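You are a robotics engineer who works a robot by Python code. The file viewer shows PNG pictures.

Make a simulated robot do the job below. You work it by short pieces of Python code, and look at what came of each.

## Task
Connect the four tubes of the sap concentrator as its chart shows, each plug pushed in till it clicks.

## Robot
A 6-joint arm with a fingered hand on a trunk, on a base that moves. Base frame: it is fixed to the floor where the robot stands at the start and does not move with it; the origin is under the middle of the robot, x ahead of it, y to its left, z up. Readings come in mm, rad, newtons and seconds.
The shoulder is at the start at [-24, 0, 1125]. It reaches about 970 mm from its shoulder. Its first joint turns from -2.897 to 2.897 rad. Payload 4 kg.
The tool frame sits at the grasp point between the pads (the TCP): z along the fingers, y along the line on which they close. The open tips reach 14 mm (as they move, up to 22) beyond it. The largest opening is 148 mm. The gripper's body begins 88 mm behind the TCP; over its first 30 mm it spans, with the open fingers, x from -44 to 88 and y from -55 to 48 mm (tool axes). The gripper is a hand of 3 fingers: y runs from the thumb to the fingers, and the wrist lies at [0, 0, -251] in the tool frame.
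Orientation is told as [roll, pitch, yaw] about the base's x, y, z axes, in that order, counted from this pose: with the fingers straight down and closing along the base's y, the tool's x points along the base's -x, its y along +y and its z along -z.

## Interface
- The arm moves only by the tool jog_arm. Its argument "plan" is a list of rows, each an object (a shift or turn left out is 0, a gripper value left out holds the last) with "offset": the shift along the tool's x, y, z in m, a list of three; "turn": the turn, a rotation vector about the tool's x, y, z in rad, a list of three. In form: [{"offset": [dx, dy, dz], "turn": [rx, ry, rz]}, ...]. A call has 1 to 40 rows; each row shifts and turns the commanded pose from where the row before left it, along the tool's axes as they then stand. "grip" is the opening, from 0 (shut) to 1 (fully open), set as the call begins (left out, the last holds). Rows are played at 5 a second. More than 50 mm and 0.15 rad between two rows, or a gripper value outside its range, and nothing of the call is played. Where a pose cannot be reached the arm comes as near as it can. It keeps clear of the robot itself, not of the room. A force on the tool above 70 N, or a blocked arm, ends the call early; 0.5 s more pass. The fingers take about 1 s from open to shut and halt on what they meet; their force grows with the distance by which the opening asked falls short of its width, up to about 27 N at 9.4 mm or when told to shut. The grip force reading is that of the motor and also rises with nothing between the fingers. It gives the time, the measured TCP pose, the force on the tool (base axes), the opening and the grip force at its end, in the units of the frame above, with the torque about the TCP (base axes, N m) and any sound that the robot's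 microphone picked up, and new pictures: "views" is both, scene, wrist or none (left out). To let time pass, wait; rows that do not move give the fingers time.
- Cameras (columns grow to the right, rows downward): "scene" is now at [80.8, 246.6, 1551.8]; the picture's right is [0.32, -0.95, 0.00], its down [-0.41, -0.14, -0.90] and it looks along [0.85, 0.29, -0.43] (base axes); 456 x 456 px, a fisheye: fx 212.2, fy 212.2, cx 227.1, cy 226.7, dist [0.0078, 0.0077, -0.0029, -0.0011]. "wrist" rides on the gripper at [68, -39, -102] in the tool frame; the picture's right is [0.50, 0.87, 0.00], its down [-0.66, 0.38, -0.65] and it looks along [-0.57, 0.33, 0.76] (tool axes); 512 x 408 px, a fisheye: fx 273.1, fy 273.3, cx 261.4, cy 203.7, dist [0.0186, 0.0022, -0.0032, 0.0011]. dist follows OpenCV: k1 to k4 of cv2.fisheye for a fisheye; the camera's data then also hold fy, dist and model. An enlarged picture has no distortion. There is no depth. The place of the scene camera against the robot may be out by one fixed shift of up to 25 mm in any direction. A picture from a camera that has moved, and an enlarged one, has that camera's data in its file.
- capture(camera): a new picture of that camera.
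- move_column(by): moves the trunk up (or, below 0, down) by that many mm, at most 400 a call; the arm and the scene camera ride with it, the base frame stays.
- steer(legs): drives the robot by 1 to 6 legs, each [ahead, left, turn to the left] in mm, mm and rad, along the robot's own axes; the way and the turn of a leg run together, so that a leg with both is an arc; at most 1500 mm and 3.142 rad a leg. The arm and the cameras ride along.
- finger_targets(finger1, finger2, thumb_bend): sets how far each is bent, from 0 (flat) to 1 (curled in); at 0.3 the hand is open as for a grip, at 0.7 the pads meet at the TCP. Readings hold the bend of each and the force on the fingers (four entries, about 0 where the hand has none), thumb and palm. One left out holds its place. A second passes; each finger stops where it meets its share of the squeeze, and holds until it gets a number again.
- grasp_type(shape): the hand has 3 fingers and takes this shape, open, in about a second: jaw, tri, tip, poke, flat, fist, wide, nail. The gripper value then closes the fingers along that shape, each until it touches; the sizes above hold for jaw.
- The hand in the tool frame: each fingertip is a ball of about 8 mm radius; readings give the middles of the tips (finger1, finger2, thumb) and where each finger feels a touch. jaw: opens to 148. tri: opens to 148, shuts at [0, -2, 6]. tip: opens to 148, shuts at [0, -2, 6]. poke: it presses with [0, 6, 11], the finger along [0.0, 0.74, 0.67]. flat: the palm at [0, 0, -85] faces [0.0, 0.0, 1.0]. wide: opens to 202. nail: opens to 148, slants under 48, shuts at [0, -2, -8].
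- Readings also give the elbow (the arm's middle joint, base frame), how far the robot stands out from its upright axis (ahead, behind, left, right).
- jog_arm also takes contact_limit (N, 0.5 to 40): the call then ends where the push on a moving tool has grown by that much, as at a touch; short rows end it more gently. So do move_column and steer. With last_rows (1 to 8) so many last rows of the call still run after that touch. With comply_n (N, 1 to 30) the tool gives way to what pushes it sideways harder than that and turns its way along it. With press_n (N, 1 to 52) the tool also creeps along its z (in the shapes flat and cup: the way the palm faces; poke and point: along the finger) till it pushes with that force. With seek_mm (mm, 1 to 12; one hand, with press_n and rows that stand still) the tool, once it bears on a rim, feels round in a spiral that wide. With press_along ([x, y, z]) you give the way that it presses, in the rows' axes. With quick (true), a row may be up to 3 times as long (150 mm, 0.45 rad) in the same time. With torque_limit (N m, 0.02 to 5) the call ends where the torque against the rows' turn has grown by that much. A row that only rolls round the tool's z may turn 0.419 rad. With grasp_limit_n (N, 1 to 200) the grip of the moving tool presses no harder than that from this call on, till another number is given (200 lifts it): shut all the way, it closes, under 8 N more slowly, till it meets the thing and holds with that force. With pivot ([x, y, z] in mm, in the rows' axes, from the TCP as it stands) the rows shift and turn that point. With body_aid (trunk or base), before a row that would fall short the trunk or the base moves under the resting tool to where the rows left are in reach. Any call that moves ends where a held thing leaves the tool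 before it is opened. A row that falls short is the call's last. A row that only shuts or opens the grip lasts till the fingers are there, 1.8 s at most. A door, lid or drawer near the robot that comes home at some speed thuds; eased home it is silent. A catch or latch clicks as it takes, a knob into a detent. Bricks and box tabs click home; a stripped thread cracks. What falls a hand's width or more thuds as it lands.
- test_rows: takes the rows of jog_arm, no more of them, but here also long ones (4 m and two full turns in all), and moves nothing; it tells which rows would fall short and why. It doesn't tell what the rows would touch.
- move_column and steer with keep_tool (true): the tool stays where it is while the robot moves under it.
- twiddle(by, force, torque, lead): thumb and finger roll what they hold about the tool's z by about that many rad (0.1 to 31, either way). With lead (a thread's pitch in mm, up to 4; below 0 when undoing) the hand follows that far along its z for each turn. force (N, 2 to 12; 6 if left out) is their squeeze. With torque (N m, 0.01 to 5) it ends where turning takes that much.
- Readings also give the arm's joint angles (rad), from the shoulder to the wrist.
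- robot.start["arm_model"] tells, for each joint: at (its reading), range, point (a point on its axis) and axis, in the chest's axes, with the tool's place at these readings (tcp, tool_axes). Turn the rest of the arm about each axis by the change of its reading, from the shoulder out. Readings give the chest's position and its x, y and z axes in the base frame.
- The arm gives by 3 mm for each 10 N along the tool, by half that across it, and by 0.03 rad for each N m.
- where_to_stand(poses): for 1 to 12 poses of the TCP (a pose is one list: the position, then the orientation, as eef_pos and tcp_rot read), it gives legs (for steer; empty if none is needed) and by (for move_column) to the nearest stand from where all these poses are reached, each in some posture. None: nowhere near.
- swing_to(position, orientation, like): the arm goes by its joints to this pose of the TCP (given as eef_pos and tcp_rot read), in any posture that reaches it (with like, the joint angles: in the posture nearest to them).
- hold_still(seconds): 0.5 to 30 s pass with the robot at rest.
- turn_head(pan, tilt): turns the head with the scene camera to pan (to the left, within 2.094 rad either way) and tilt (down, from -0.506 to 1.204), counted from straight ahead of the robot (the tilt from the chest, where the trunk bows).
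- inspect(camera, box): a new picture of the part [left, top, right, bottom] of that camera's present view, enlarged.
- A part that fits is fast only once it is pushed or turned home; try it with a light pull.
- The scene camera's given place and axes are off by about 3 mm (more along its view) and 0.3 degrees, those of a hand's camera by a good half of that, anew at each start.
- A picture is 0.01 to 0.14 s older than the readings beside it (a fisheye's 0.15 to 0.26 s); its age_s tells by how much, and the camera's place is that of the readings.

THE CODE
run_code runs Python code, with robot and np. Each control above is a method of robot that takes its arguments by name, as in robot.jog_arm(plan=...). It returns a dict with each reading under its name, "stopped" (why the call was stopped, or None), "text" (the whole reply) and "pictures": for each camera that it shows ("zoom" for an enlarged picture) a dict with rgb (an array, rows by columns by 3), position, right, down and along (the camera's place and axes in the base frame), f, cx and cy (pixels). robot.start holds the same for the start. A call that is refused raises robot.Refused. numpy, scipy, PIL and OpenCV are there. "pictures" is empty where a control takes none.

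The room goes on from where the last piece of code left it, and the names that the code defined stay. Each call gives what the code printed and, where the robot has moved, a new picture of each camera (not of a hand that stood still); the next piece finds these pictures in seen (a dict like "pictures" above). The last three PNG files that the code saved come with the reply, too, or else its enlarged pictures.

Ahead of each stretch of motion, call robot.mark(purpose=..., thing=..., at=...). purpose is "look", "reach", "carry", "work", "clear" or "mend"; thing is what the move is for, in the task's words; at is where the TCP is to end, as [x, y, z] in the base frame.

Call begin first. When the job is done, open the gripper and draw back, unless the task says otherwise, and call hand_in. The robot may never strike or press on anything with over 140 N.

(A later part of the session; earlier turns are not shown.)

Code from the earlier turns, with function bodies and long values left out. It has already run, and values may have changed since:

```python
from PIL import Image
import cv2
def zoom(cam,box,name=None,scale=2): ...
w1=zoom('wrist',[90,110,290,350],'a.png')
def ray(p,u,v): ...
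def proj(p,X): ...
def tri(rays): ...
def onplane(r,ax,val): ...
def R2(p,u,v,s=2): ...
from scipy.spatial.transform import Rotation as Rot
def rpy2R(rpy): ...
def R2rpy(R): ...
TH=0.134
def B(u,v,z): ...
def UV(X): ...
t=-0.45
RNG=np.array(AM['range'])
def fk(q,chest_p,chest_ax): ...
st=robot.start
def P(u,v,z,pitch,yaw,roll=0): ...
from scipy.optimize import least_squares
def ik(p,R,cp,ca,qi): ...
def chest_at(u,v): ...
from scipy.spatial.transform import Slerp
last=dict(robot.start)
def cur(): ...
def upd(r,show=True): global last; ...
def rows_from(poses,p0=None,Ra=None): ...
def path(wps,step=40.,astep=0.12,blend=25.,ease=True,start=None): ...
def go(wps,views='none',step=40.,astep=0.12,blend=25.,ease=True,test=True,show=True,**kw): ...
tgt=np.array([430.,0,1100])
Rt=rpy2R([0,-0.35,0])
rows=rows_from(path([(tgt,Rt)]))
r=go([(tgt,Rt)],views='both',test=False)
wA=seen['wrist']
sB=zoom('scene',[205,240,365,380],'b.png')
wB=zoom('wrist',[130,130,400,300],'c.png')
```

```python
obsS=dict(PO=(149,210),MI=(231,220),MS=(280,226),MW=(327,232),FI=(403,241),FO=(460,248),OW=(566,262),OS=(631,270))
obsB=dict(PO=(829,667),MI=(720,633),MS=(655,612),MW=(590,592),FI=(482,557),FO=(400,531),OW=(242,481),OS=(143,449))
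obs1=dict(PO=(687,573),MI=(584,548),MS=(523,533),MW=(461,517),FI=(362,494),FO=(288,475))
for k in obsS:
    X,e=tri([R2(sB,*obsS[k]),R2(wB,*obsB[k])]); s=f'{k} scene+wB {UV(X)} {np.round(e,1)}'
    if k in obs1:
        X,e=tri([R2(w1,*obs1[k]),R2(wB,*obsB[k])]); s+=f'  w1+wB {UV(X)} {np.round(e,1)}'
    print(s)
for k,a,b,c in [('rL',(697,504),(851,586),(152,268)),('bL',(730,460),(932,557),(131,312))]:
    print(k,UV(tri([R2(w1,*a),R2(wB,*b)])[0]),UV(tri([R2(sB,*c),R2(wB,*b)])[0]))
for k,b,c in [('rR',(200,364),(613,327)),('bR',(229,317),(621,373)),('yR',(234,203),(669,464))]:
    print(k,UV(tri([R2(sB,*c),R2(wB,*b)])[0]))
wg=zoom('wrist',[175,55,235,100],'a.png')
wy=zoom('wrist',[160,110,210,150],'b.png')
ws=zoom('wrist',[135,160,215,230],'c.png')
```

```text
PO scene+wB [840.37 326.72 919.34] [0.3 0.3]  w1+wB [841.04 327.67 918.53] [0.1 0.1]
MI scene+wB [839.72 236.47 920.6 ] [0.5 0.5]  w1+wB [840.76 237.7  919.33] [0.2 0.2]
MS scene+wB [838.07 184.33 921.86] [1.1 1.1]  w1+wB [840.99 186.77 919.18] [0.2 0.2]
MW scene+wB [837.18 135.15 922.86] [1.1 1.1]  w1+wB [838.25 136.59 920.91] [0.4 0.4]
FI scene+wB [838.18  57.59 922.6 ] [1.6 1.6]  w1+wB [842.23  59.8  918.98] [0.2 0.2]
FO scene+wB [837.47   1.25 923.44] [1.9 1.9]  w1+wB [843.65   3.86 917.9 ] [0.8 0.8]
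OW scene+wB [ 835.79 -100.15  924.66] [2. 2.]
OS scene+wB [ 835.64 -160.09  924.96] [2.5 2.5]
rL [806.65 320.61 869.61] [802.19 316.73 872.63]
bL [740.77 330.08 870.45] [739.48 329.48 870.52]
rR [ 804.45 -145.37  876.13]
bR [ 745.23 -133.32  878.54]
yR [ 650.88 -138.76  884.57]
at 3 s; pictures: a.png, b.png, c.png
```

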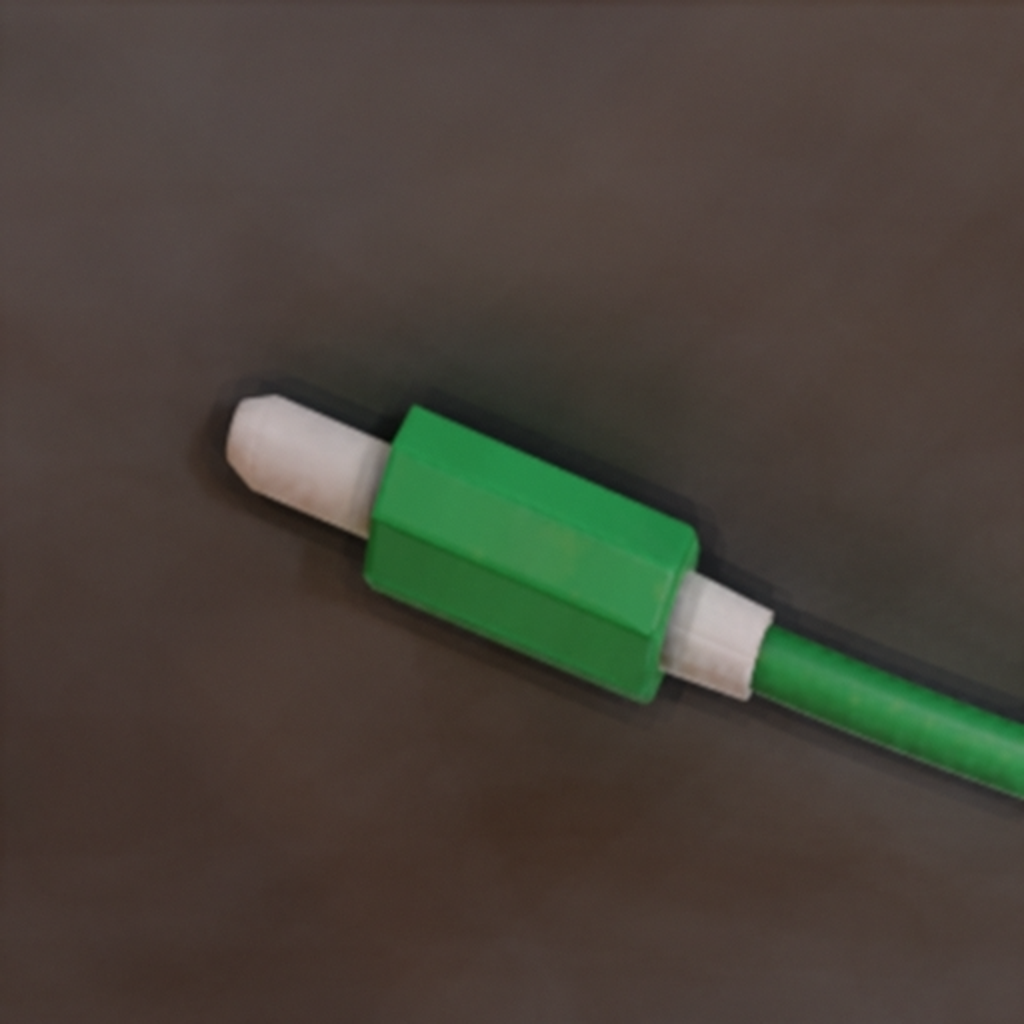

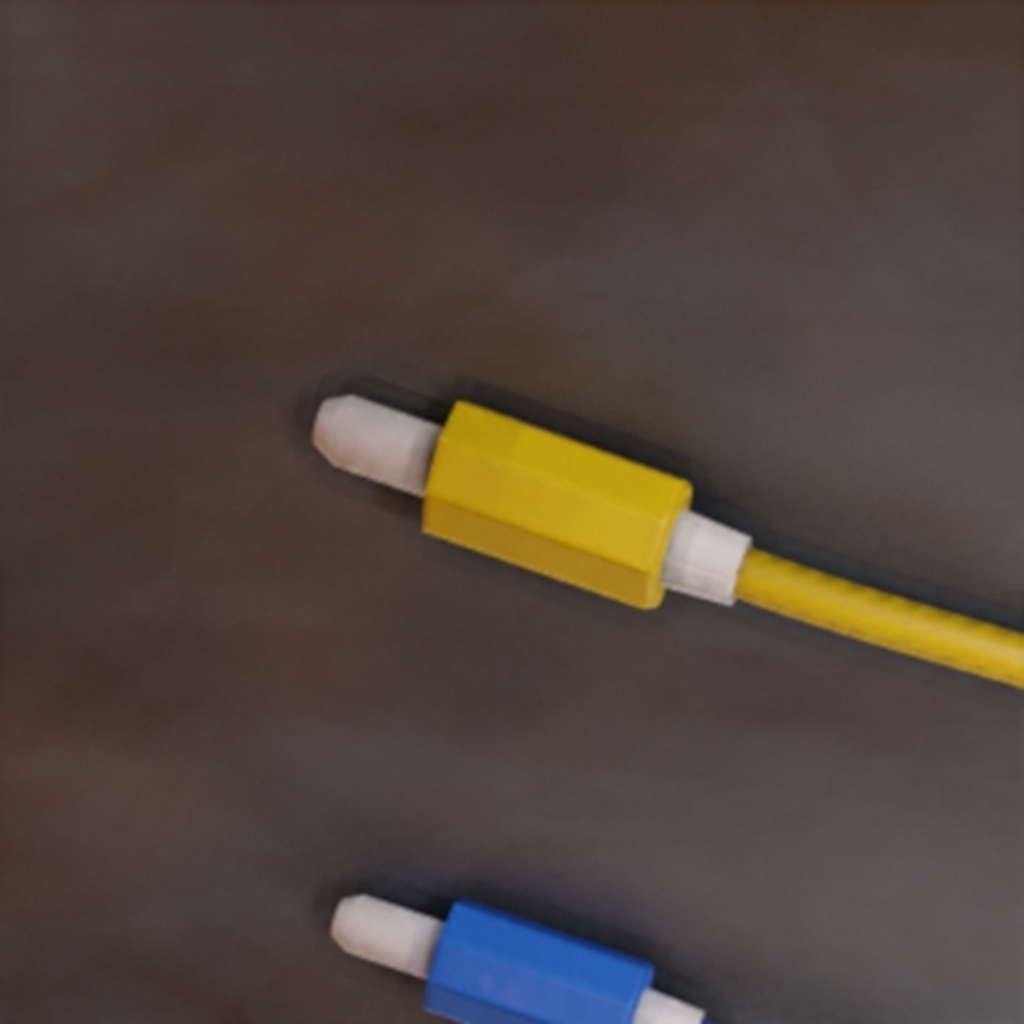

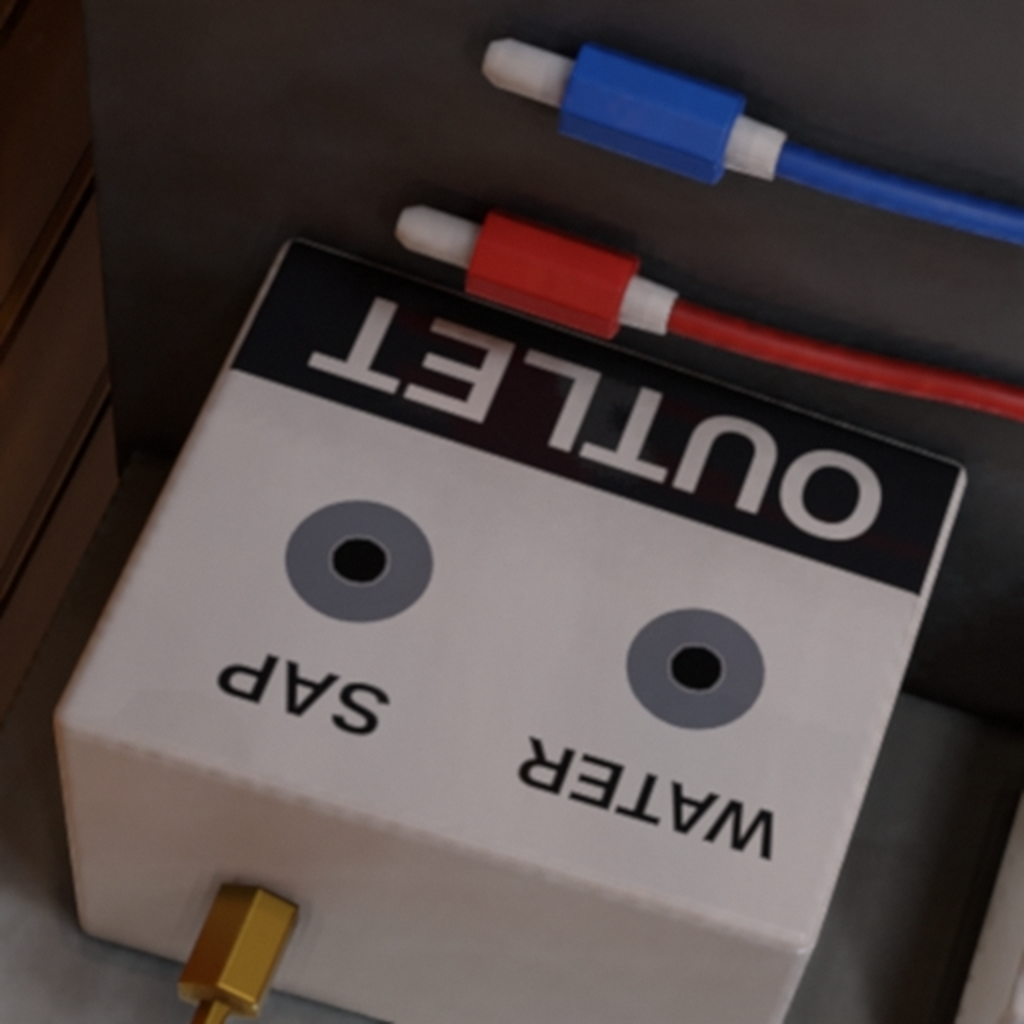

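```python
zc=869.
f=lambda p,u,v,z: UV(onplane(R2(p,u,v),2,z))
print('green top face',[f(wg,u,v,zc+8) for u,v in [(392,450),(372,519),(650,634),(676,570)]])
print('green side corners',[f(wg,u,v,zc) for u,v in [(416,405),(364,580),(650,703),(697,528)]])
print('tip',[f(wg,u,v,zc) for u,v in [(229,432),(277,394),(250,488),(390,441),(366,538)]])
print('collar',[f(wg,u,v,zc) for u,v in [(690,571),(662,668),(774,612),(749,698)]])
print('tube',[f(wg,u,v,zc) for u,v in [(900,668),(880,742)]])
def onu(r,u):
    o,d=r; return onplane((UV(o),UV(d)),0,u)
print('outlet face',[onu(R2(ws,u,v),841) for u,v in [(293,239),(966,467),(808,945),(56,718),(359,561),(696,668),(286,556),(433,566),(333,558),(386,563)]])
print('outlet top',[f(ws,u,v,960) for u,v in [(84,932),(808,945),(56,718),(260,900)]])
print('tops',[f(wB,u,v,960) for u,v in [(700,738),(882,742),(490,665),(755,706),(308,622),(515,636),(783,740),(611,690),(403,630)]])
```

```text
green top face [array([ 544.8 , -144.16,  877.  ]), array([ 552.04, -144.96,  877.  ]), array([ 551.35, -120.11,  877.  ]), array([ 544.23, -119.16,  877.  ])]
green side corners [array([ 545.67, -144.4 ,  869.  ]), array([ 564.64, -146.56,  869.  ]), array([ 564.47, -119.78,  869.  ]), array([ 545.42, -119.2 ,  869.  ])]
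tip [array([ 555.95, -159.75,  869.  ]), array([ 550.37, -156.08,  869.  ]), array([ 560.46, -157.42,  869.  ]), array([ 550.07, -146.11,  869.  ]), array([ 560.38, -146.92,  869.  ])]
collar [array([ 549.75, -118.96,  869.  ]), array([ 560.41, -119.44,  869.  ]), array([ 550.1 , -111.09,  869.  ]), array([ 559.59, -111.35,  869.  ])]
tube [array([550.1 , -99.25, 869.  ]), array([558.24, -99.11, 869.  ])]
outlet face [array([ 841.  , -191.98,  862.11]), array([841.  , -64.6 , 861.66]), array([841.  , -64.97, 964.24]), array([ 841.  , -192.63,  964.44]), array([ 841.  , -158.94,  920.04]), array([841.  , -98.89, 919.82]), array([ 841.  , -170.33,  923.42]), array([ 841.  , -147.22,  916.54]), array([ 841.  , -163.1 ,  921.02]), array([ 841.  , -154.67,  918.8 ])]
outlet top [array([ 953.58, -194.58,  960.  ]), array([851.48, -64.62, 960.  ]), array([ 851.99, -194.96,  960.  ]), array([ 908.46, -160.71,  960.  ])]
tops [array([944.49, 287.67, 960.  ]), array([844.98, 374.13, 960.  ]), array([919.88, 101.89, 960.  ]), array([849.56, 272.75, 960.  ]), array([940.06, -27.82, 960.  ]), array([854.28,  94.96, 960.  ]), array([897.14, 329.37, 960.  ]), array([899.07, 187.31, 960.  ]), array([902.04,  31.53, 960.  ])]
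at 3 s; pictures: none, as the robot has not moved
```

```python
h1=zoom('scene',[335,290,425,380],'a.png')
h2=zoom('wrist',[200,240,330,370],'b.png')
h3=zoom('scene',[335,250,456,380],'c.png')
p,R=cur()
for n,x in zip(('f1','f2','th'),last['fingertips']): print(n,proj(h1,p+R@np.array(x))*2)
print(proj(h1,p)*2,proj(h1,p+R@np.array([0,0,-85]))*2,proj(h1,p+R@np.array([68,-39,-102]))*2)
```

```text
f1 [198.37 276.91]
f2 [173.19  88.01]
th [362.61 224.89]
[244.2  187.26] [300.17 162.12] [433.85 308.8 ]
at 3 s; pictures: a.png, b.png, c.png
```

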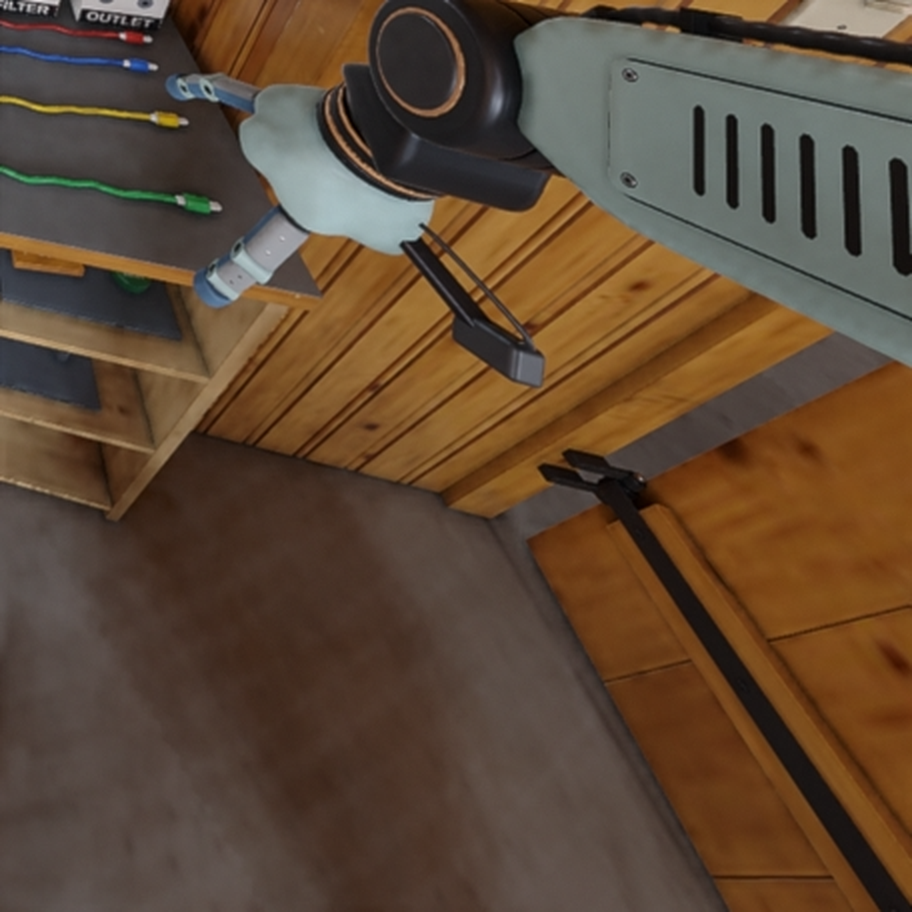

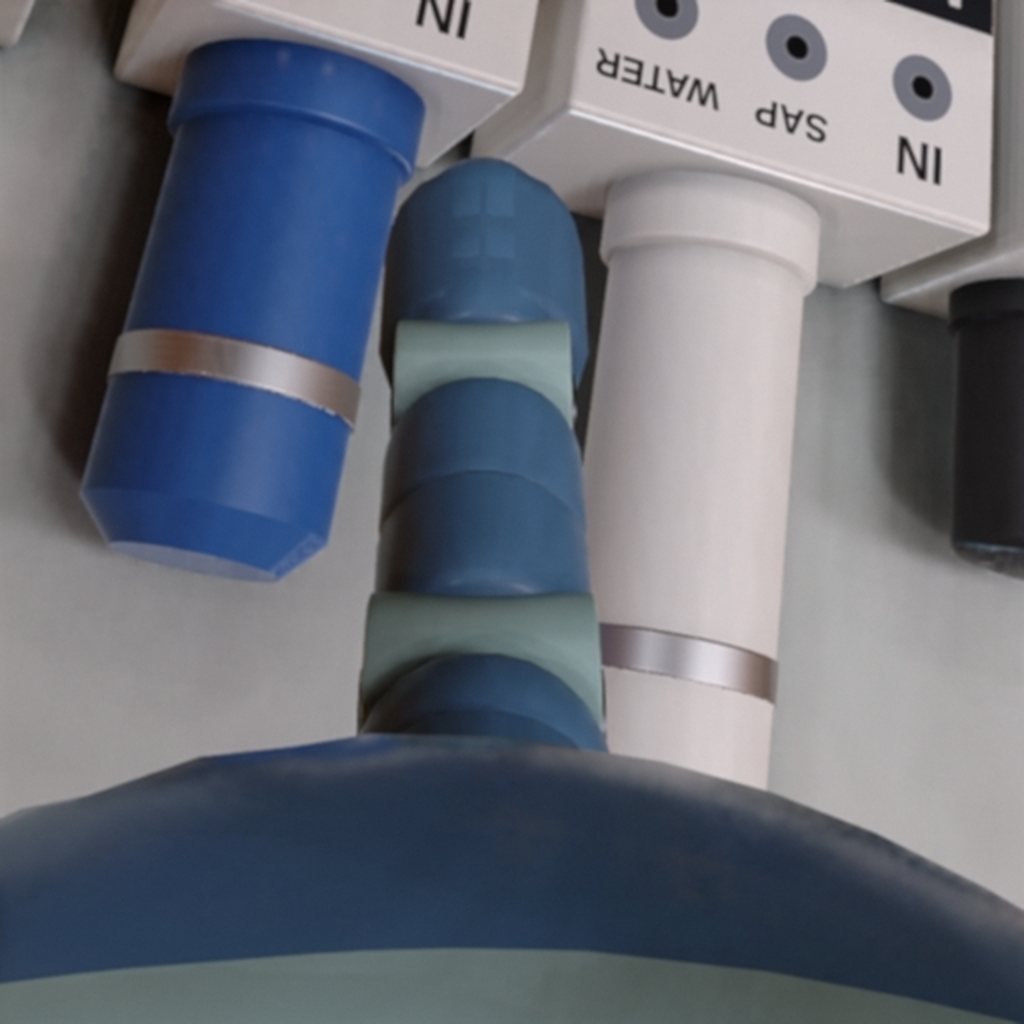

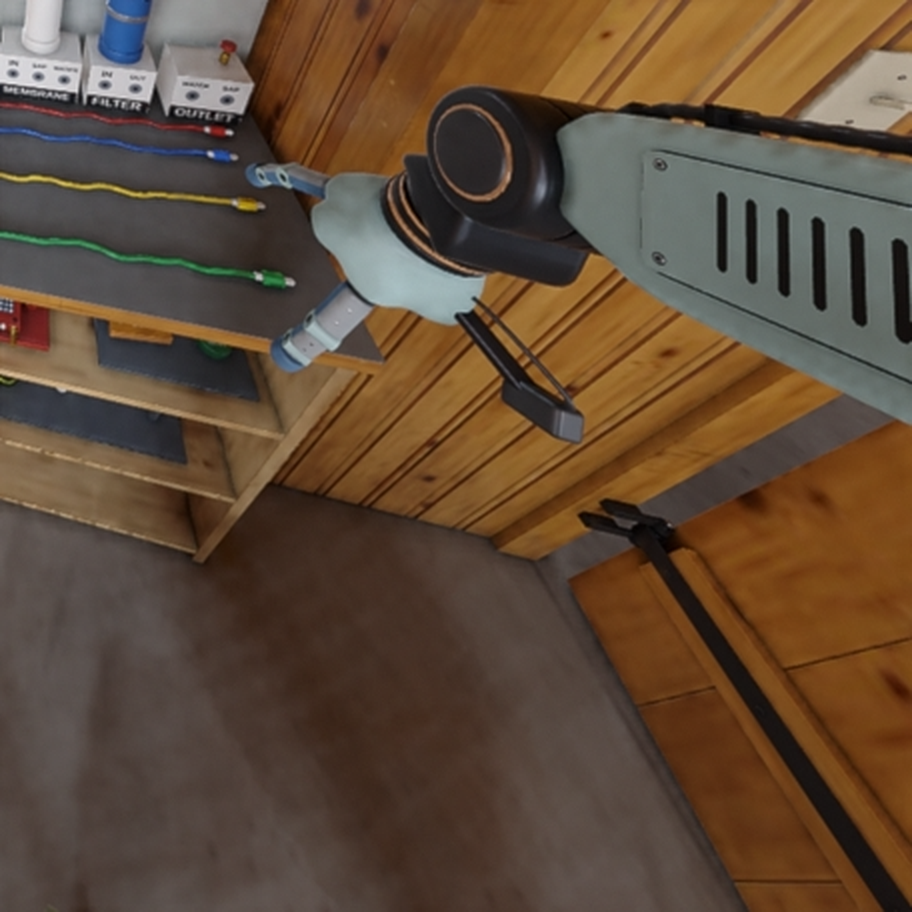

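```python
p,R=cur()
def intool(r): o,d=r; return R.T@(o-p),R.T@d
def onfinger(r,az,off):
    o,d=intool(r); e=np.array([np.cos(az),np.sin(az),0]); n=np.array([-np.sin(az),np.cos(az),0])
    s=np.sign(o@n); X=o+d*(s*off-o@n)/(d@n); return X@e,X[2]
a1=np.radians(30); at=np.radians(270)
for nm,(u,v),off in [('dist',(91,115),9),('mid',(76,173),10),('base',(107,345),0),('tipedge',(103,88),0)]:
    print('f1',nm,np.round(onfinger(ray(wA,u,v),a1,off),1))
for nm,(u,v),off in [('dist',(429,115),9),('mid',(445,174),10),('base',(406,350),0),('tipedge',(418,87),0)]:
    print('th',nm,np.round(onfinger(ray(wA,u,v),at,off),1))
# camera body in its plane (azimuth 330)
for uv in [(412,243),(470,322),(459,338),(530,386),(542,352)]:
    print(np.round(onfinger(R2(h1,*uv),np.radians(330),12),1))
```

```text
f1 dist [  868.6 -1112.6]
f1 mid [-662.1  505.2]
f1 base [-83.4 -67. ]
f1 tipedge [ 473.8 -739.5]
th dist [ 1057.8 -1373.5]
th mid [-597.8  453.2]
th base [-78.1 -69.1]
th tipedge [ 488.7 -779.9]
[  49.2 -141.1]
[  81.9 -136.5]
[  87.9 -120.4]
[ 104.8 -141.2]
[  92.8 -164.4]
at 3 s; pictures: none, as the robot has not moved
```

```python
for nm,(u,v),off in [('dist',(91,115),9),('mid',(76,173),10),('base',(107,345),0),('tipedge',(103,88),0)]:
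    print('th',nm,np.round(onfinger(ray(wA,u,v),at,off),1))
for nm,(u,v),off in [('dist',(429,115),9),('mid',(445,174),10),('base',(406,350),0),('tipedge',(418,87),0)]:
    print('f1',nm,np.round(onfinger(ray(wA,u,v),a1,off),1))
for x in last['fingertips']: print(proj(wA,p+R@np.array(x)))
h2=zoom('wrist',[380,70,500,250],'b.png')
h1=zoom('scene',[338,335,378,380],'a.png')
```

```text
th dist [ 78.1 -15.1]
th mid [ 65.6 -46.7]
th base [ 39.7 -85.2]
th tipedge [93.  25.2]
f1 dist [ 78.6 -16. ]
f1 mid [ 66.7 -47.8]
f1 base [ 39.7 -85.9]
f1 tipedge [94.1 25. ]
[416.34 109.8 ]
[259.51 275.27]
[103.53 109.1 ]
at 3 s; pictures: b.png, a.png
```

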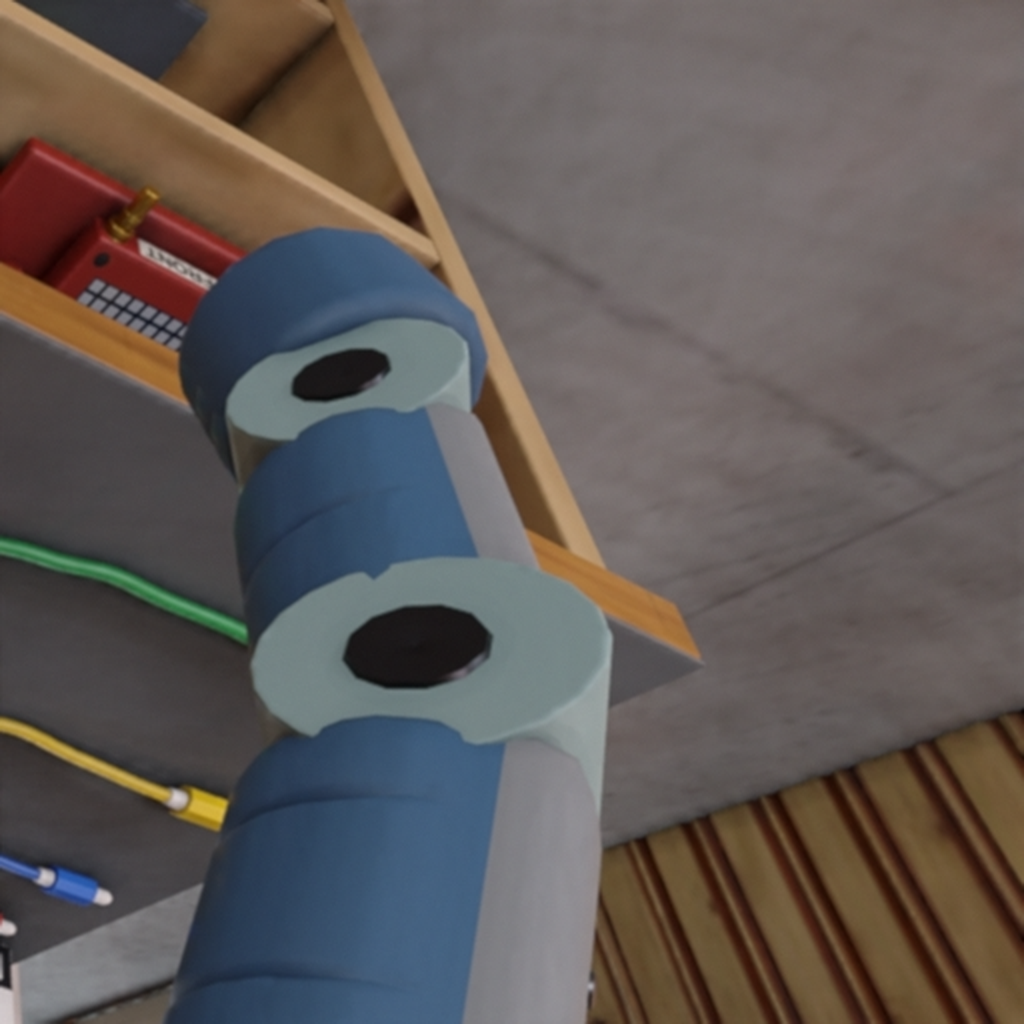

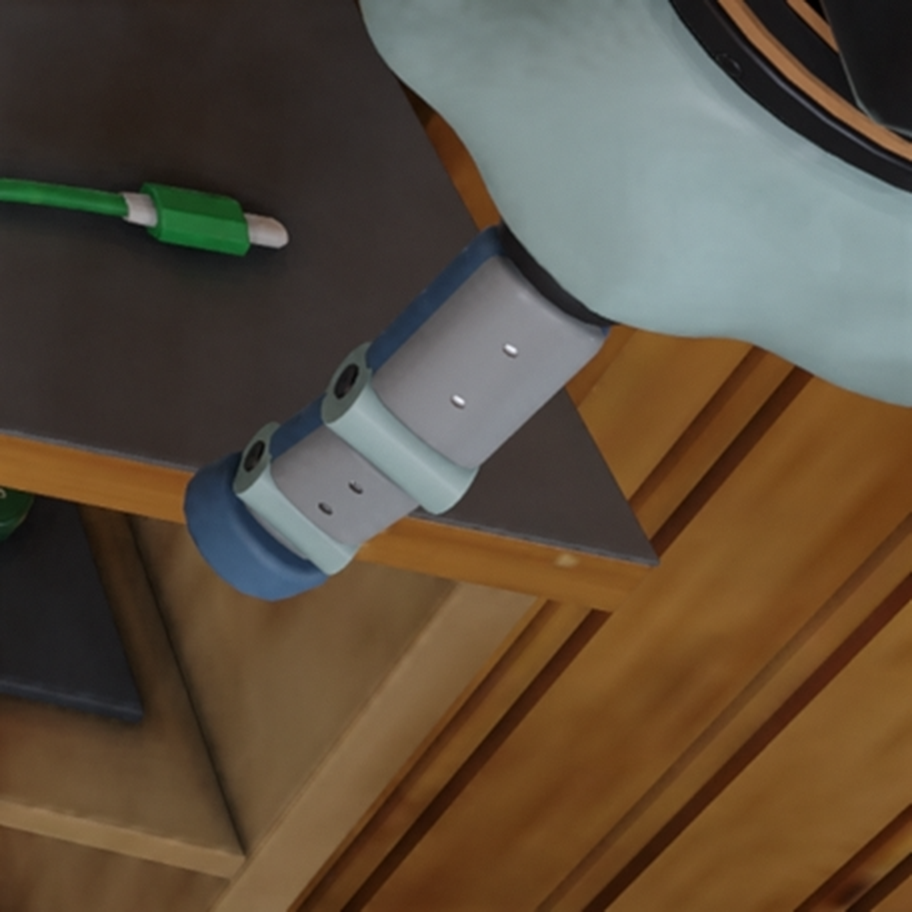

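```python
RzB=Rot.from_euler('z',TH).as_matrix()
def Rgrasp(dir_yaw,phi,lone_az,theta,lean=0.):
    """tool orientation (base) for a plug whose tip points along bench yaw dir_yaw; phi: tool azimuth of the tip; lean>0 lifts the lone finger"""
    a=np.array([np.cos(phi),np.sin(phi),0]); n=np.array([np.cos(lone_az),np.sin(lone_az),0]); ez=np.array([0,0,1.])
    ax=np.cos(theta)*a+np.sin(theta)*ez           # plug axis in tool
    up0=np.sin(theta)*a-np.cos(theta)*ez
    up=np.cos(lean)*up0+np.sin(lean)*n
    T=np.column_stack([ax,np.cross(up,ax),up])     # plug frame in tool
    W=Rot.from_euler('z',dir_yaw+TH).as_matrix()
    return W@T.T
d2r=np.radians
OPT={'th180':(d2r(180),d2r(270)),'th0':(0,d2r(270)),'f1_120':(d2r(120),d2r(30)),'f1_300':(d2r(300),d2r(30)),'f2_240':(d2r(240),d2r(150)),'f2_60':(d2r(60),d2r(150))}
def ikbest(p,R,cp,ca):
    best=None
    for j7 in (-2,0,2):
        q,e=ik(p,R,cp,ca,[0,0.6,0,1.4,0,0.8,j7])
        s=e+(0.05 if q[5]<0 else 0)
        if best is None or s<best[2]: best=(q,e,s)
        if s<1e-3: break
    return best[:2]
for dz in (0,-150):
  cp,ca=chest_at(150,80); cp=cp+[0,0,dz]
  print('=== dz',dz)
  for name,side,pts,socks in [('f1_120',-1,[(806,-147),(555,-133)],[-159,3,59]),('th180',-1,[(745,-147),(555,-133)],[-99,59]),('th0',1,[(745,330),(555,330)],[136,327]),('f1_300',1,[(800,280)],[186])]:
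    for u,v in pts:
        q,e=ikbest(B(u,v,869),Rgrasp(side*np.pi/2,*OPT[name],d2r(37)),cp,ca); print(name,'pick',u,v,q,round(e,2))
    for v in socks:
        q,e=ikbest(B(825,v,920),Rgrasp(0,*OPT[name],d2r(37)),cp,ca); print(name,'ins',v,q,round(e,2))
```

```text
=== dz 0
f1_120 pick 806 -147 [ 0.12  1.11  0.    0.86 -0.72  1.08  1.3 ] 0.0
f1_120 pick 555 -133 [ 0.15  0.6   0.    2.06 -1.24  0.66  2.03] 0.0
f1_120 ins -159 [ 0.42  0.79  0.    1.41  0.95  0.36 -1.75] 0.0
f1_120 ins 3 [ 0.15  0.68  0.    1.61  0.94  0.13 -1.57] 0.0
f1_120 ins 59 [ 0.04  0.67  0.    1.64  0.49  0.07 -1.04] 0.0
th180 pick 745 -147 [ 0.13  0.92  0.    1.27 -0.82  0.92  0.42] 0.0
th180 pick 555 -133 [ 0.15  0.6   0.    2.06 -1.24  0.66  0.98] 0.0
th180 ins -99 [ 0.32  0.73  0.    1.51  1.    0.27 -2.79] 0.0
th180 ins 59 [ 0.04  0.67  0.    1.64  0.48  0.07 -2.09] 0.0
th0 pick 745 330 [-0.15  0.93  0.    1.25  0.82  0.91 -0.4 ] 0.0
th0 pick 555 330 [-0.22  0.61  0.    2.04  1.28  0.63 -0.95] 0.0
th0 ins 136 [-0.1   0.67  0.    1.63 -0.81  0.09  2.45] 0.0
th0 ins 327 [-0.42  0.79  0.    1.4  -0.95  0.36  2.8 ] 0.0
f1_300 pick 800 280 [-0.07  1.07  0.    0.94  0.74  1.08  0.73] 0.0
f1_300 ins 186 [-0.19  0.69  0.    1.6  -0.99  0.16 -2.54] 0.0
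=== dz -150
f1_120 pick 806 -147 [ 0.12  0.91  0.    0.83 -0.66  1.26  1.13] 0.0
f1_120 pick 555 -133 [ 0.16  0.26  0.    2.04 -0.9   0.83  1.56] 0.0
f1_120 ins -159 [ 0.43  0.58  0.    1.32  0.56  0.58 -1.33] 0.0
f1_120 ins 3 [ 0.15  0.45  0.    1.53  0.28  0.4  -0.89] 0.0
f1_120 ins 59 [ 0.05  0.44  0.    1.56  0.09  0.37 -0.64] 0.0
th180 pick 745 -147 [ 0.13  0.7   0.    1.24 -0.71  1.1   0.21] 0.0
th180 pick 555 -133 [ 0.16  0.26  0.    2.04 -0.9   0.83  0.52] 0.0
th180 ins -99 [ 0.33  0.52  0.    1.43  0.5   0.5  -2.26] 0.0
th180 ins 59 [ 0.05  0.44  0.    1.56  0.09  0.37 -1.69] 0.0
th0 pick 745 330 [-0.16  0.7   0.    1.23  0.71  1.09 -0.19] 0.0
th0 pick 555 330 [-0.23  0.28  0.    2.02  0.91  0.79 -0.46] 0.0
th0 ins 136 [-0.1   0.44  0.    1.55 -0.19  0.38  1.82] 0.0
th0 ins 327 [-0.44  0.58  0.    1.32 -0.56  0.59  2.38] 0.0
f1_300 pick 800 280 [-0.07  0.87  0.    0.9   0.67  1.26  0.9 ] 0.0
f1_300 ins 186 [-0.19  0.46  0.    1.52  2.8  -0.42 -0.07] 0.0
at 3 s; pictures: none, as the robot has not moved
```

```python
# keep camera observations for later calibration
OBS=[]
def addobs(name,pic,uv,cam,pose,s=2):
    o,d=R2(pic,*uv,s=s); OBS.append(dict(name=name,cam=cam,o=o,d=d,p=pose[0].copy(),R=pose[1].copy(),C=np.array([pic['right'],pic['down'],pic['along']]).T,w=pic['f']))
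def find_ring(pic,X,win=None):
    """centre of the black hole nearest to the projection of X"""
    g=cv2.GaussianBlur(pic['rgb'].astype(np.float32).mean(2),(0,0),1.0)
    c=proj(pic,X); rng=np.linalg.norm(X-pic['position']); rpx=pic['f']*12/rng
    n=int(rpx*1.6); x0,y0=int(c[0]),int(c[1]); xa,ya=max(x0-n,0),max(y0-n,0)
    sub=g[ya:y0+n,xa:x0+n]
    if sub.size==0: return None
    gs=cv2.GaussianBlur(sub,(0,0),max(1,rpx*0.12)); iy,ix=np.unravel_index(gs.argmin(),gs.shape)
    lo=gs.min(); th=lo+0.5*(np.median(sub[max(iy-int(rpx*.6),0):iy+int(rpx*.6),max(ix-int(rpx*.8),0):ix+int(rpx*.8)])-lo)
    nl,lab=cv2.connectedComponents((sub<th).astype(np.uint8)); m=lab==lab[iy,ix]
    ys,xs=np.nonzero(m); return np.array([xs.mean()+xa,ys.mean()+ya]),m.sum()/(np.pi*(rpx*4.3/12)**2)
SOCK={k:B(841,v,920) for k,v in dict(PO=327.5,MI=237.5,MS=186.8,MW=136.5,FI=59.5,FO=3,OW=-99,OS=-159).items()}
def zoom_at(cam,X,half,name=None,full=None,scale=2):
    full=full or robot.capture(camera=cam)['pictures'][cam]
    c=proj(full,X); H,W=full['rgb'].shape[:2]
    box=[max(c[0]-half,0),max(c[1]-half,0),min(c[0]+half,W),min(c[1]+half,H)]
    return zoom(cam,[int(round(b)) for b in box],name,scale)
def survey(cam,names,half):
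    full=robot.capture(camera=cam)['pictures'][cam]; pose=cur(); tiles=[]
    for k in names:
        c=proj(full,SOCK[k]); H,W=full['rgb'].shape[:2]
        if not(10<c[0]<W-10 and 10<c[1]<H-10): print(k,'out'); continue
        z=zoom_at(cam,SOCK[k],half,full=full); fr=find_ring(z,SOCK[k])
        if fr is None: continue
        uv,a=fr; o,d=ray(z,*uv)
        ok=0.25<a<1.8
        print(cam,k,np.round(onu((o,d),841),1),round(a,2),ok)
        if ok: addobs(k,z,uv,cam,pose,s=1)
        im=z['rgb'].copy(); cv2.drawMarker(im,tuple(int(round(x)) for x in uv),(255,0,0) if ok else (255,255,0),cv2.MARKER_CROSS,9,1)
        x,y=[int(t_) for t_ in uv]; im=cv2.copyMakeBorder(im,64,64,64,64,cv2.BORDER_CONSTANT); tiles.append(im[y:y+128,x:x+128])
    return tiles
t1=survey('scene',list(SOCK),36); t2=survey('wrist',list(SOCK),36)
for k in obs1: addobs(k,w1,obs1[k],'wrist',(np.array(st['eef_pos']),rpy2R(st['tcp_rot'])))
Image.fromarray(np.vstack([np.hstack(t1),np.hstack(t2)])).save('a.png')
robot.mark(purpose='reach',thing='tubes on the bench',at=[430,0,950])
r=upd(robot.move_column(by=-150)); print(r['text'])
```

```text
scene PO [841.  326.4 918.7] 0.78 True
scene MI [841.  235.1 919.5] 0.81 True
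scene MS [841.  184.5 920. ] 0.84 True
scene MW [841.  133.8 920.6] 0.81 True
scene FI [841.   55.6 921. ] 0.9 True
scene FO [841.   -0.8 921.7] 0.93 True
scene OW [ 841.  -104.1  922.5] 0.98 True
scene OS [ 841.  -164.7  922.7] 0.94 True
wrist PO [841.  328.4 919.4] 0.89 True
wrist MI [841.  237.5 919.4] 0.87 True
wrist MS [841.  187.2 919.4] 0.85 True
wrist MW [841.  137.1 919.6] 0.86 True
wrist FI [841.   59.5 919.6] 0.87 True
wrist FO [841.    3.4 919.8] 0.89 True
wrist OW [841.  -98.9 919.8] 0.97 True
wrist OS [ 841.  -159.1  919.8] 1.05 True
{'stopped': None, 'clock': 5.3, 'eef_pos': [429.1, 1.1, 950.1], 'tcp_rot': [0.004, -0.348, -0.002], 'wrist_force': [-0.7, -0.4, 0.5], 'moment': [-0.02, 0.01, 0.0], 'finger_gap': 148.1, 'grip_force': 0.0, 'bend': [0.3, 0.3, 0.3], 'finger forces': [0.0, 0.1, 0.0, 0.0, 0.0, 0.1], 'fingertips': [[71.2, 41.7, 6.1], [-70.9, 40.9, 6.0], [0.2, -82.0, 6.2]], 'joint angles': [0.002, -0.117, 0.0, 2.073, 0.007, 0.628, -1.578]}
clock: 5.3
eef_pos: [429.1, 1.1, 950.1]
tcp_rot: [0.004, -0.348, -0.002]
wrist_force: [-0.7, -0.4, 0.5]
moment: [-0.02, 0.01, 0.0]
finger_gap: 148.1
grip_force: 0.0
shape: jaw
bend: [0.3, 0.3, 0.3]
finger forces: [0.0, 0.1, 0.0, 0.0, 0.0, 0.1]
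fingertips: [[71.2, 41.7, 6.1], [-70.9, 40.9, 6.0], [0.2, -82.0, 6.2]]
joint angles: [0.002, -0.117, 0.0, 2.073, 0.007, 0.628, -1.578]
elbow: [36.4, 3.1, 1347.8]
trunk travel left (down, up): [-125.0, 192.0]
robot x, y, heading: [-1.8, -3.3, 0.001]
stands out: [511.0, 317.0, 352.0, 260.0]
chest position: [-65.2, -0.3, 982.9]
chest axes: [[0.9788, 0.0, -0.2048], [0.0, 1.0, 0.0], [0.2048, 0.0, 0.9788]]
head pan, tilt: [0.325, 0.447]
at 5 s; pictures: scene, wrist, a.png
```

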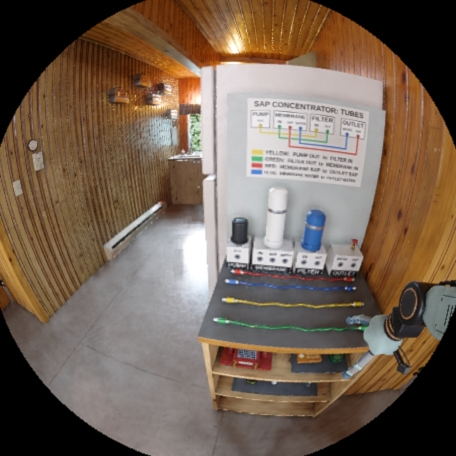

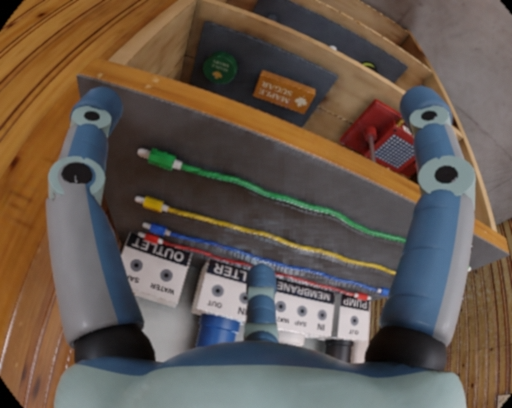

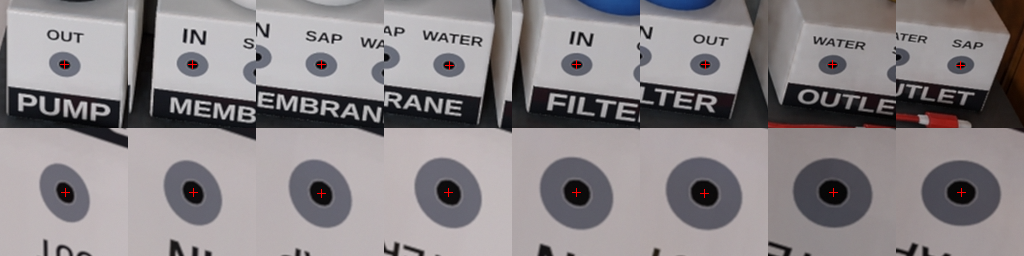

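```python
t1=survey('scene',list(SOCK),36); t2=survey('wrist',['PO','MI','MS','MW','FO','OW','OS'],36)
sC=seen['scene']
print('front edge',UV(onplane(ray(sC,197,336),2,861)),UV(onplane(ray(seen['wrist'],78,76),2,861)))
Image.fromarray(np.hstack(t2)).save('a.png')
D=B(165,85,0)[:2]-np.array([-1.8,-3.3]); th=TH-0.001
V=np.array([[np.sin(th),-(1-np.cos(th))],[1-np.cos(th),np.sin(th)]])/th
al=np.linalg.solve(V,D); print(al)
robot.mark(purpose='reach',thing='red tube',at=[float(x) for x in B(595,88,950)])
r=upd(robot.steer(legs=[[float(al[0]),float(al[1]),th]])); print(r['text'])
```

```text
scene PO [841.  326.6 921.8] 0.8 True
scene MI [841.  235.2 922.5] 0.84 True
scene MS [841.  184.5 923. ] 0.88 True
scene MW [841.  133.4 923. ] 0.92 True
scene FI [841.   55.7 923.8] 0.96 True
scene FO [841.   -1.4 923.7] 0.98 True
scene OW [ 841.  -104.4  924.6] 1.08 True
scene OS [ 841.  -164.9  925. ] 1.06 True
wrist PO [841.  327.9 919.1] 1.19 True
wrist MI [841.  237.4 919.2] 1.14 True
wrist MS [841.  187.  919.2] 1.12 True
wrist MW [841.  136.8 919.2] 1.11 True
wrist FO [841.    3.5 919.3] 1.15 True
wrist OW [841.  -98.5 919.2] 1.29 True
wrist OS [ 841.  -158.6  919.2] 1.4 True
front edge [479.44 391.29 861.  ] [ 485.9  -226.22  861.  ]
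[161.03  99.18]
{'stopped': None, 'clock': 6.7, 'eef_pos': [582.6, 167.4, 948.4], 'tcp_rot': [0.001, -0.346, 0.134], 'wrist_force': [1.0, 0.8, -1.5], 'moment': [-0.05, 0.06, 0.02], 'finger_gap': 148.1, 'grip_force': 0.1, 'bend': [0.3, 0.3, 0.3], 'finger forces': [0.0, 0.0, 0.0, 0.1, 0.0, 0.0], 'fingertips': [[71.2, 41.7, 6.1], [-70.9, 40.9, 6.0], [0.2, -82.0, 6.2]], 'joint angles': [0.002, -0.115, 0.0, 2.073, 0.003, 0.63, -1.574]}
clock: 6.7
eef_pos: [582.6, 167.4, 948.4]
tcp_rot: [0.001, -0.346, 0.134]
wrist_force: [1.0, 0.8, -1.5]
moment: [-0.05, 0.06, 0.02]
finger_gap: 148.1
grip_force: 0.1
shape: jaw
bend: [0.3, 0.3, 0.3]
finger forces: [0.0, 0.0, 0.0, 0.1, 0.0, 0.0]
fingertips: [[71.2, 41.7, 6.1], [-70.9, 40.9, 6.0], [0.2, -82.0, 6.2]]
joint angles: [0.002, -0.115, 0.0, 2.073, 0.003, 0.63, -1.574]
elbow: [192.3, 114.6, 1345.4]
trunk travel left (down, up): [-127.0, 190.0]
robot x, y, heading: [156.5, 107.0, 0.133]
stands out: [514.0, 316.0, 354.0, 260.0]
chest position: [91.5, 102.0, 983.5]
chest axes: [[0.9696, 0.1298, -0.2074], [-0.133, 0.9911, -0.0017], [0.2053, 0.0293, 0.9783]]
head pan, tilt: [0.325, 0.449]
at 7 s; pictures: scene, wrist, a.png
```

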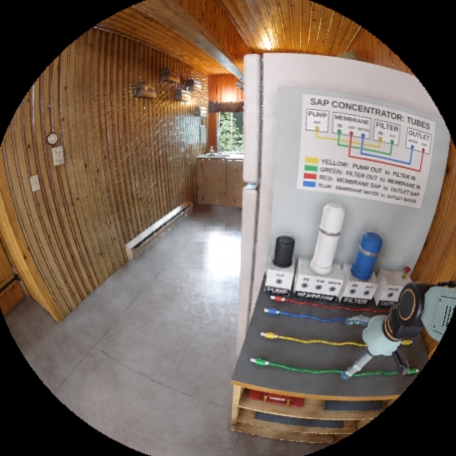

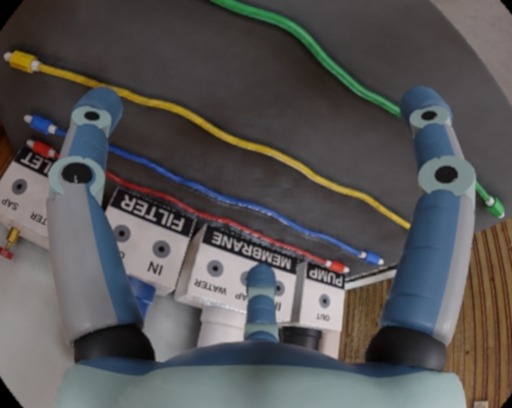

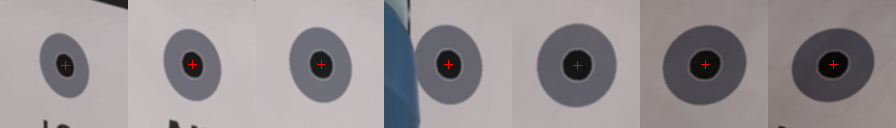

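```python
robot.mark(purpose='look',thing='sockets and plugs',at=last['eef_pos'])
r=upd(robot.turn_head(pan=-0.35,tilt=0.55),False)
t1=survey('scene',['PO','MI','MS','MW','FI','FO','OW'],36); t2=survey('wrist',['PO','MW','FI','OS'],36)
Image.fromarray(np.hstack(t1+t2)).save('a.png')
def bundle(verbose=True):
    names=list(SOCK)
    def res(x):
        u0,yaw,z0=x[:3]; vs=x[3:11]; wt,wr,stt,sr=x[11:14],x[14:17],x[17:20],x[20:23]; out=[]
        for ob in OBS:
            v=vs[names.index(ob['name'])]; X=B(u0-yaw*(v-85),v,z0)
            if ob['cam']=='wrist':
                o=ob['o']+ob['R']@wt; d=ob['d']+np.cross(ob['R']@wr,ob['d']); sg=0.4
            else:
                o=ob['o']+stt; d=ob['d']+np.cross(ob['C']@sr,ob['d']); sg=1.5
            e=np.cross(X-o,d/np.linalg.norm(d)); out+=list(e/(sg+np.linalg.norm(X-o)*0.001))
        return np.r_[out,wt/2,wr/0.003,stt/15,sr/0.005]
    x0=np.r_[841,0,920,[UV(SOCK[k])[1] for k in names],np.zeros(12)]
    s=least_squares(res,x0); x=s.x
    if verbose:
        print('u0,yaw,z0',x[0],x[1],x[2],'vs',x[3:11]); print('wrist t',x[11:14],'rot mrad',x[14:17]*1e3,'scene t',x[17:20],'rot',x[20:23]*1e3,'rms',np.sqrt(np.mean(s.fun**2)))
    return x
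xb=bundle()
```

```text
scene PO [841.  323.2 916.7] 0.94 True
scene MI [841.  230.9 917.1] 0.83 True
scene MS [841.  180.  917.5] 0.78 True
scene MW [841.  128.9 917.8] 0.79 True
scene FI [841.   49.9 917.9] 0.74 True
scene FO [841.   -6.9 918.7] 0.73 True
scene OW [ 841.  -115.3  920.4] 2.16 False
wrist PO [841.  326.4 918.2] 0.97 True
wrist MW [841.  136.1 918.2] 1.07 True
wrist FI [841.   59.1 918.1] 1.25 True
wrist OS [ 841.  -157.8  918.1] 2.82 False
u0,yaw,z0 841.0082255616142 0.006938051807430361 918.5272480187123 vs [ 325.37  235.88  185.66  135.53   58.46    2.65  -99.72 -160.07]
wrist t [ 0.04  0.05 -0.59] rot mrad [2.69 1.15 0.48] scene t [15.    4.43 -5.82] rot [-7.84  1.29  2.52] rms 0.3071851983052503
at 8 s; pictures: scene, wrist, a.png
```

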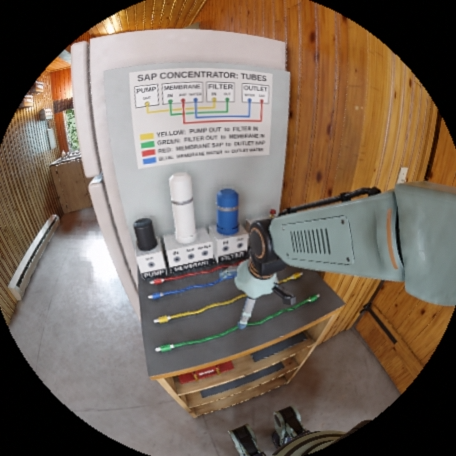

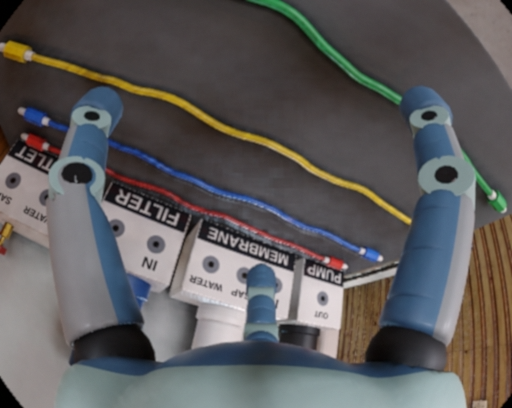

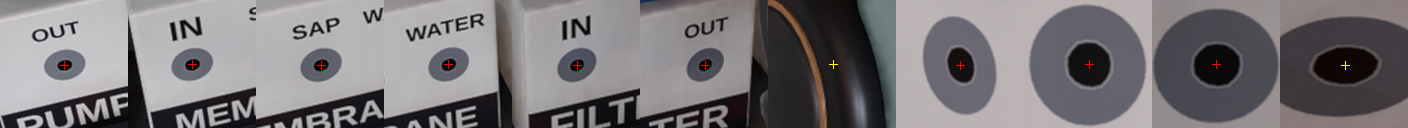

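```python
print(last['eef_pos'],last['tcp_rot'])
h4=zoom('scene',[230,262,305,337],'a.png')
full=robot.capture(camera='wrist')['pictures']['wrist']
zr=zoom_at('wrist',B(806,-147,869),30,'b.png',full)
zl=zoom_at('wrist',B(806,321,869),30,'c.png',full)
```

```text
[580.7, 165.4, 947.8] [0.004, -0.349, 0.133]
at 8 s; pictures: a.png, b.png, c.png
```

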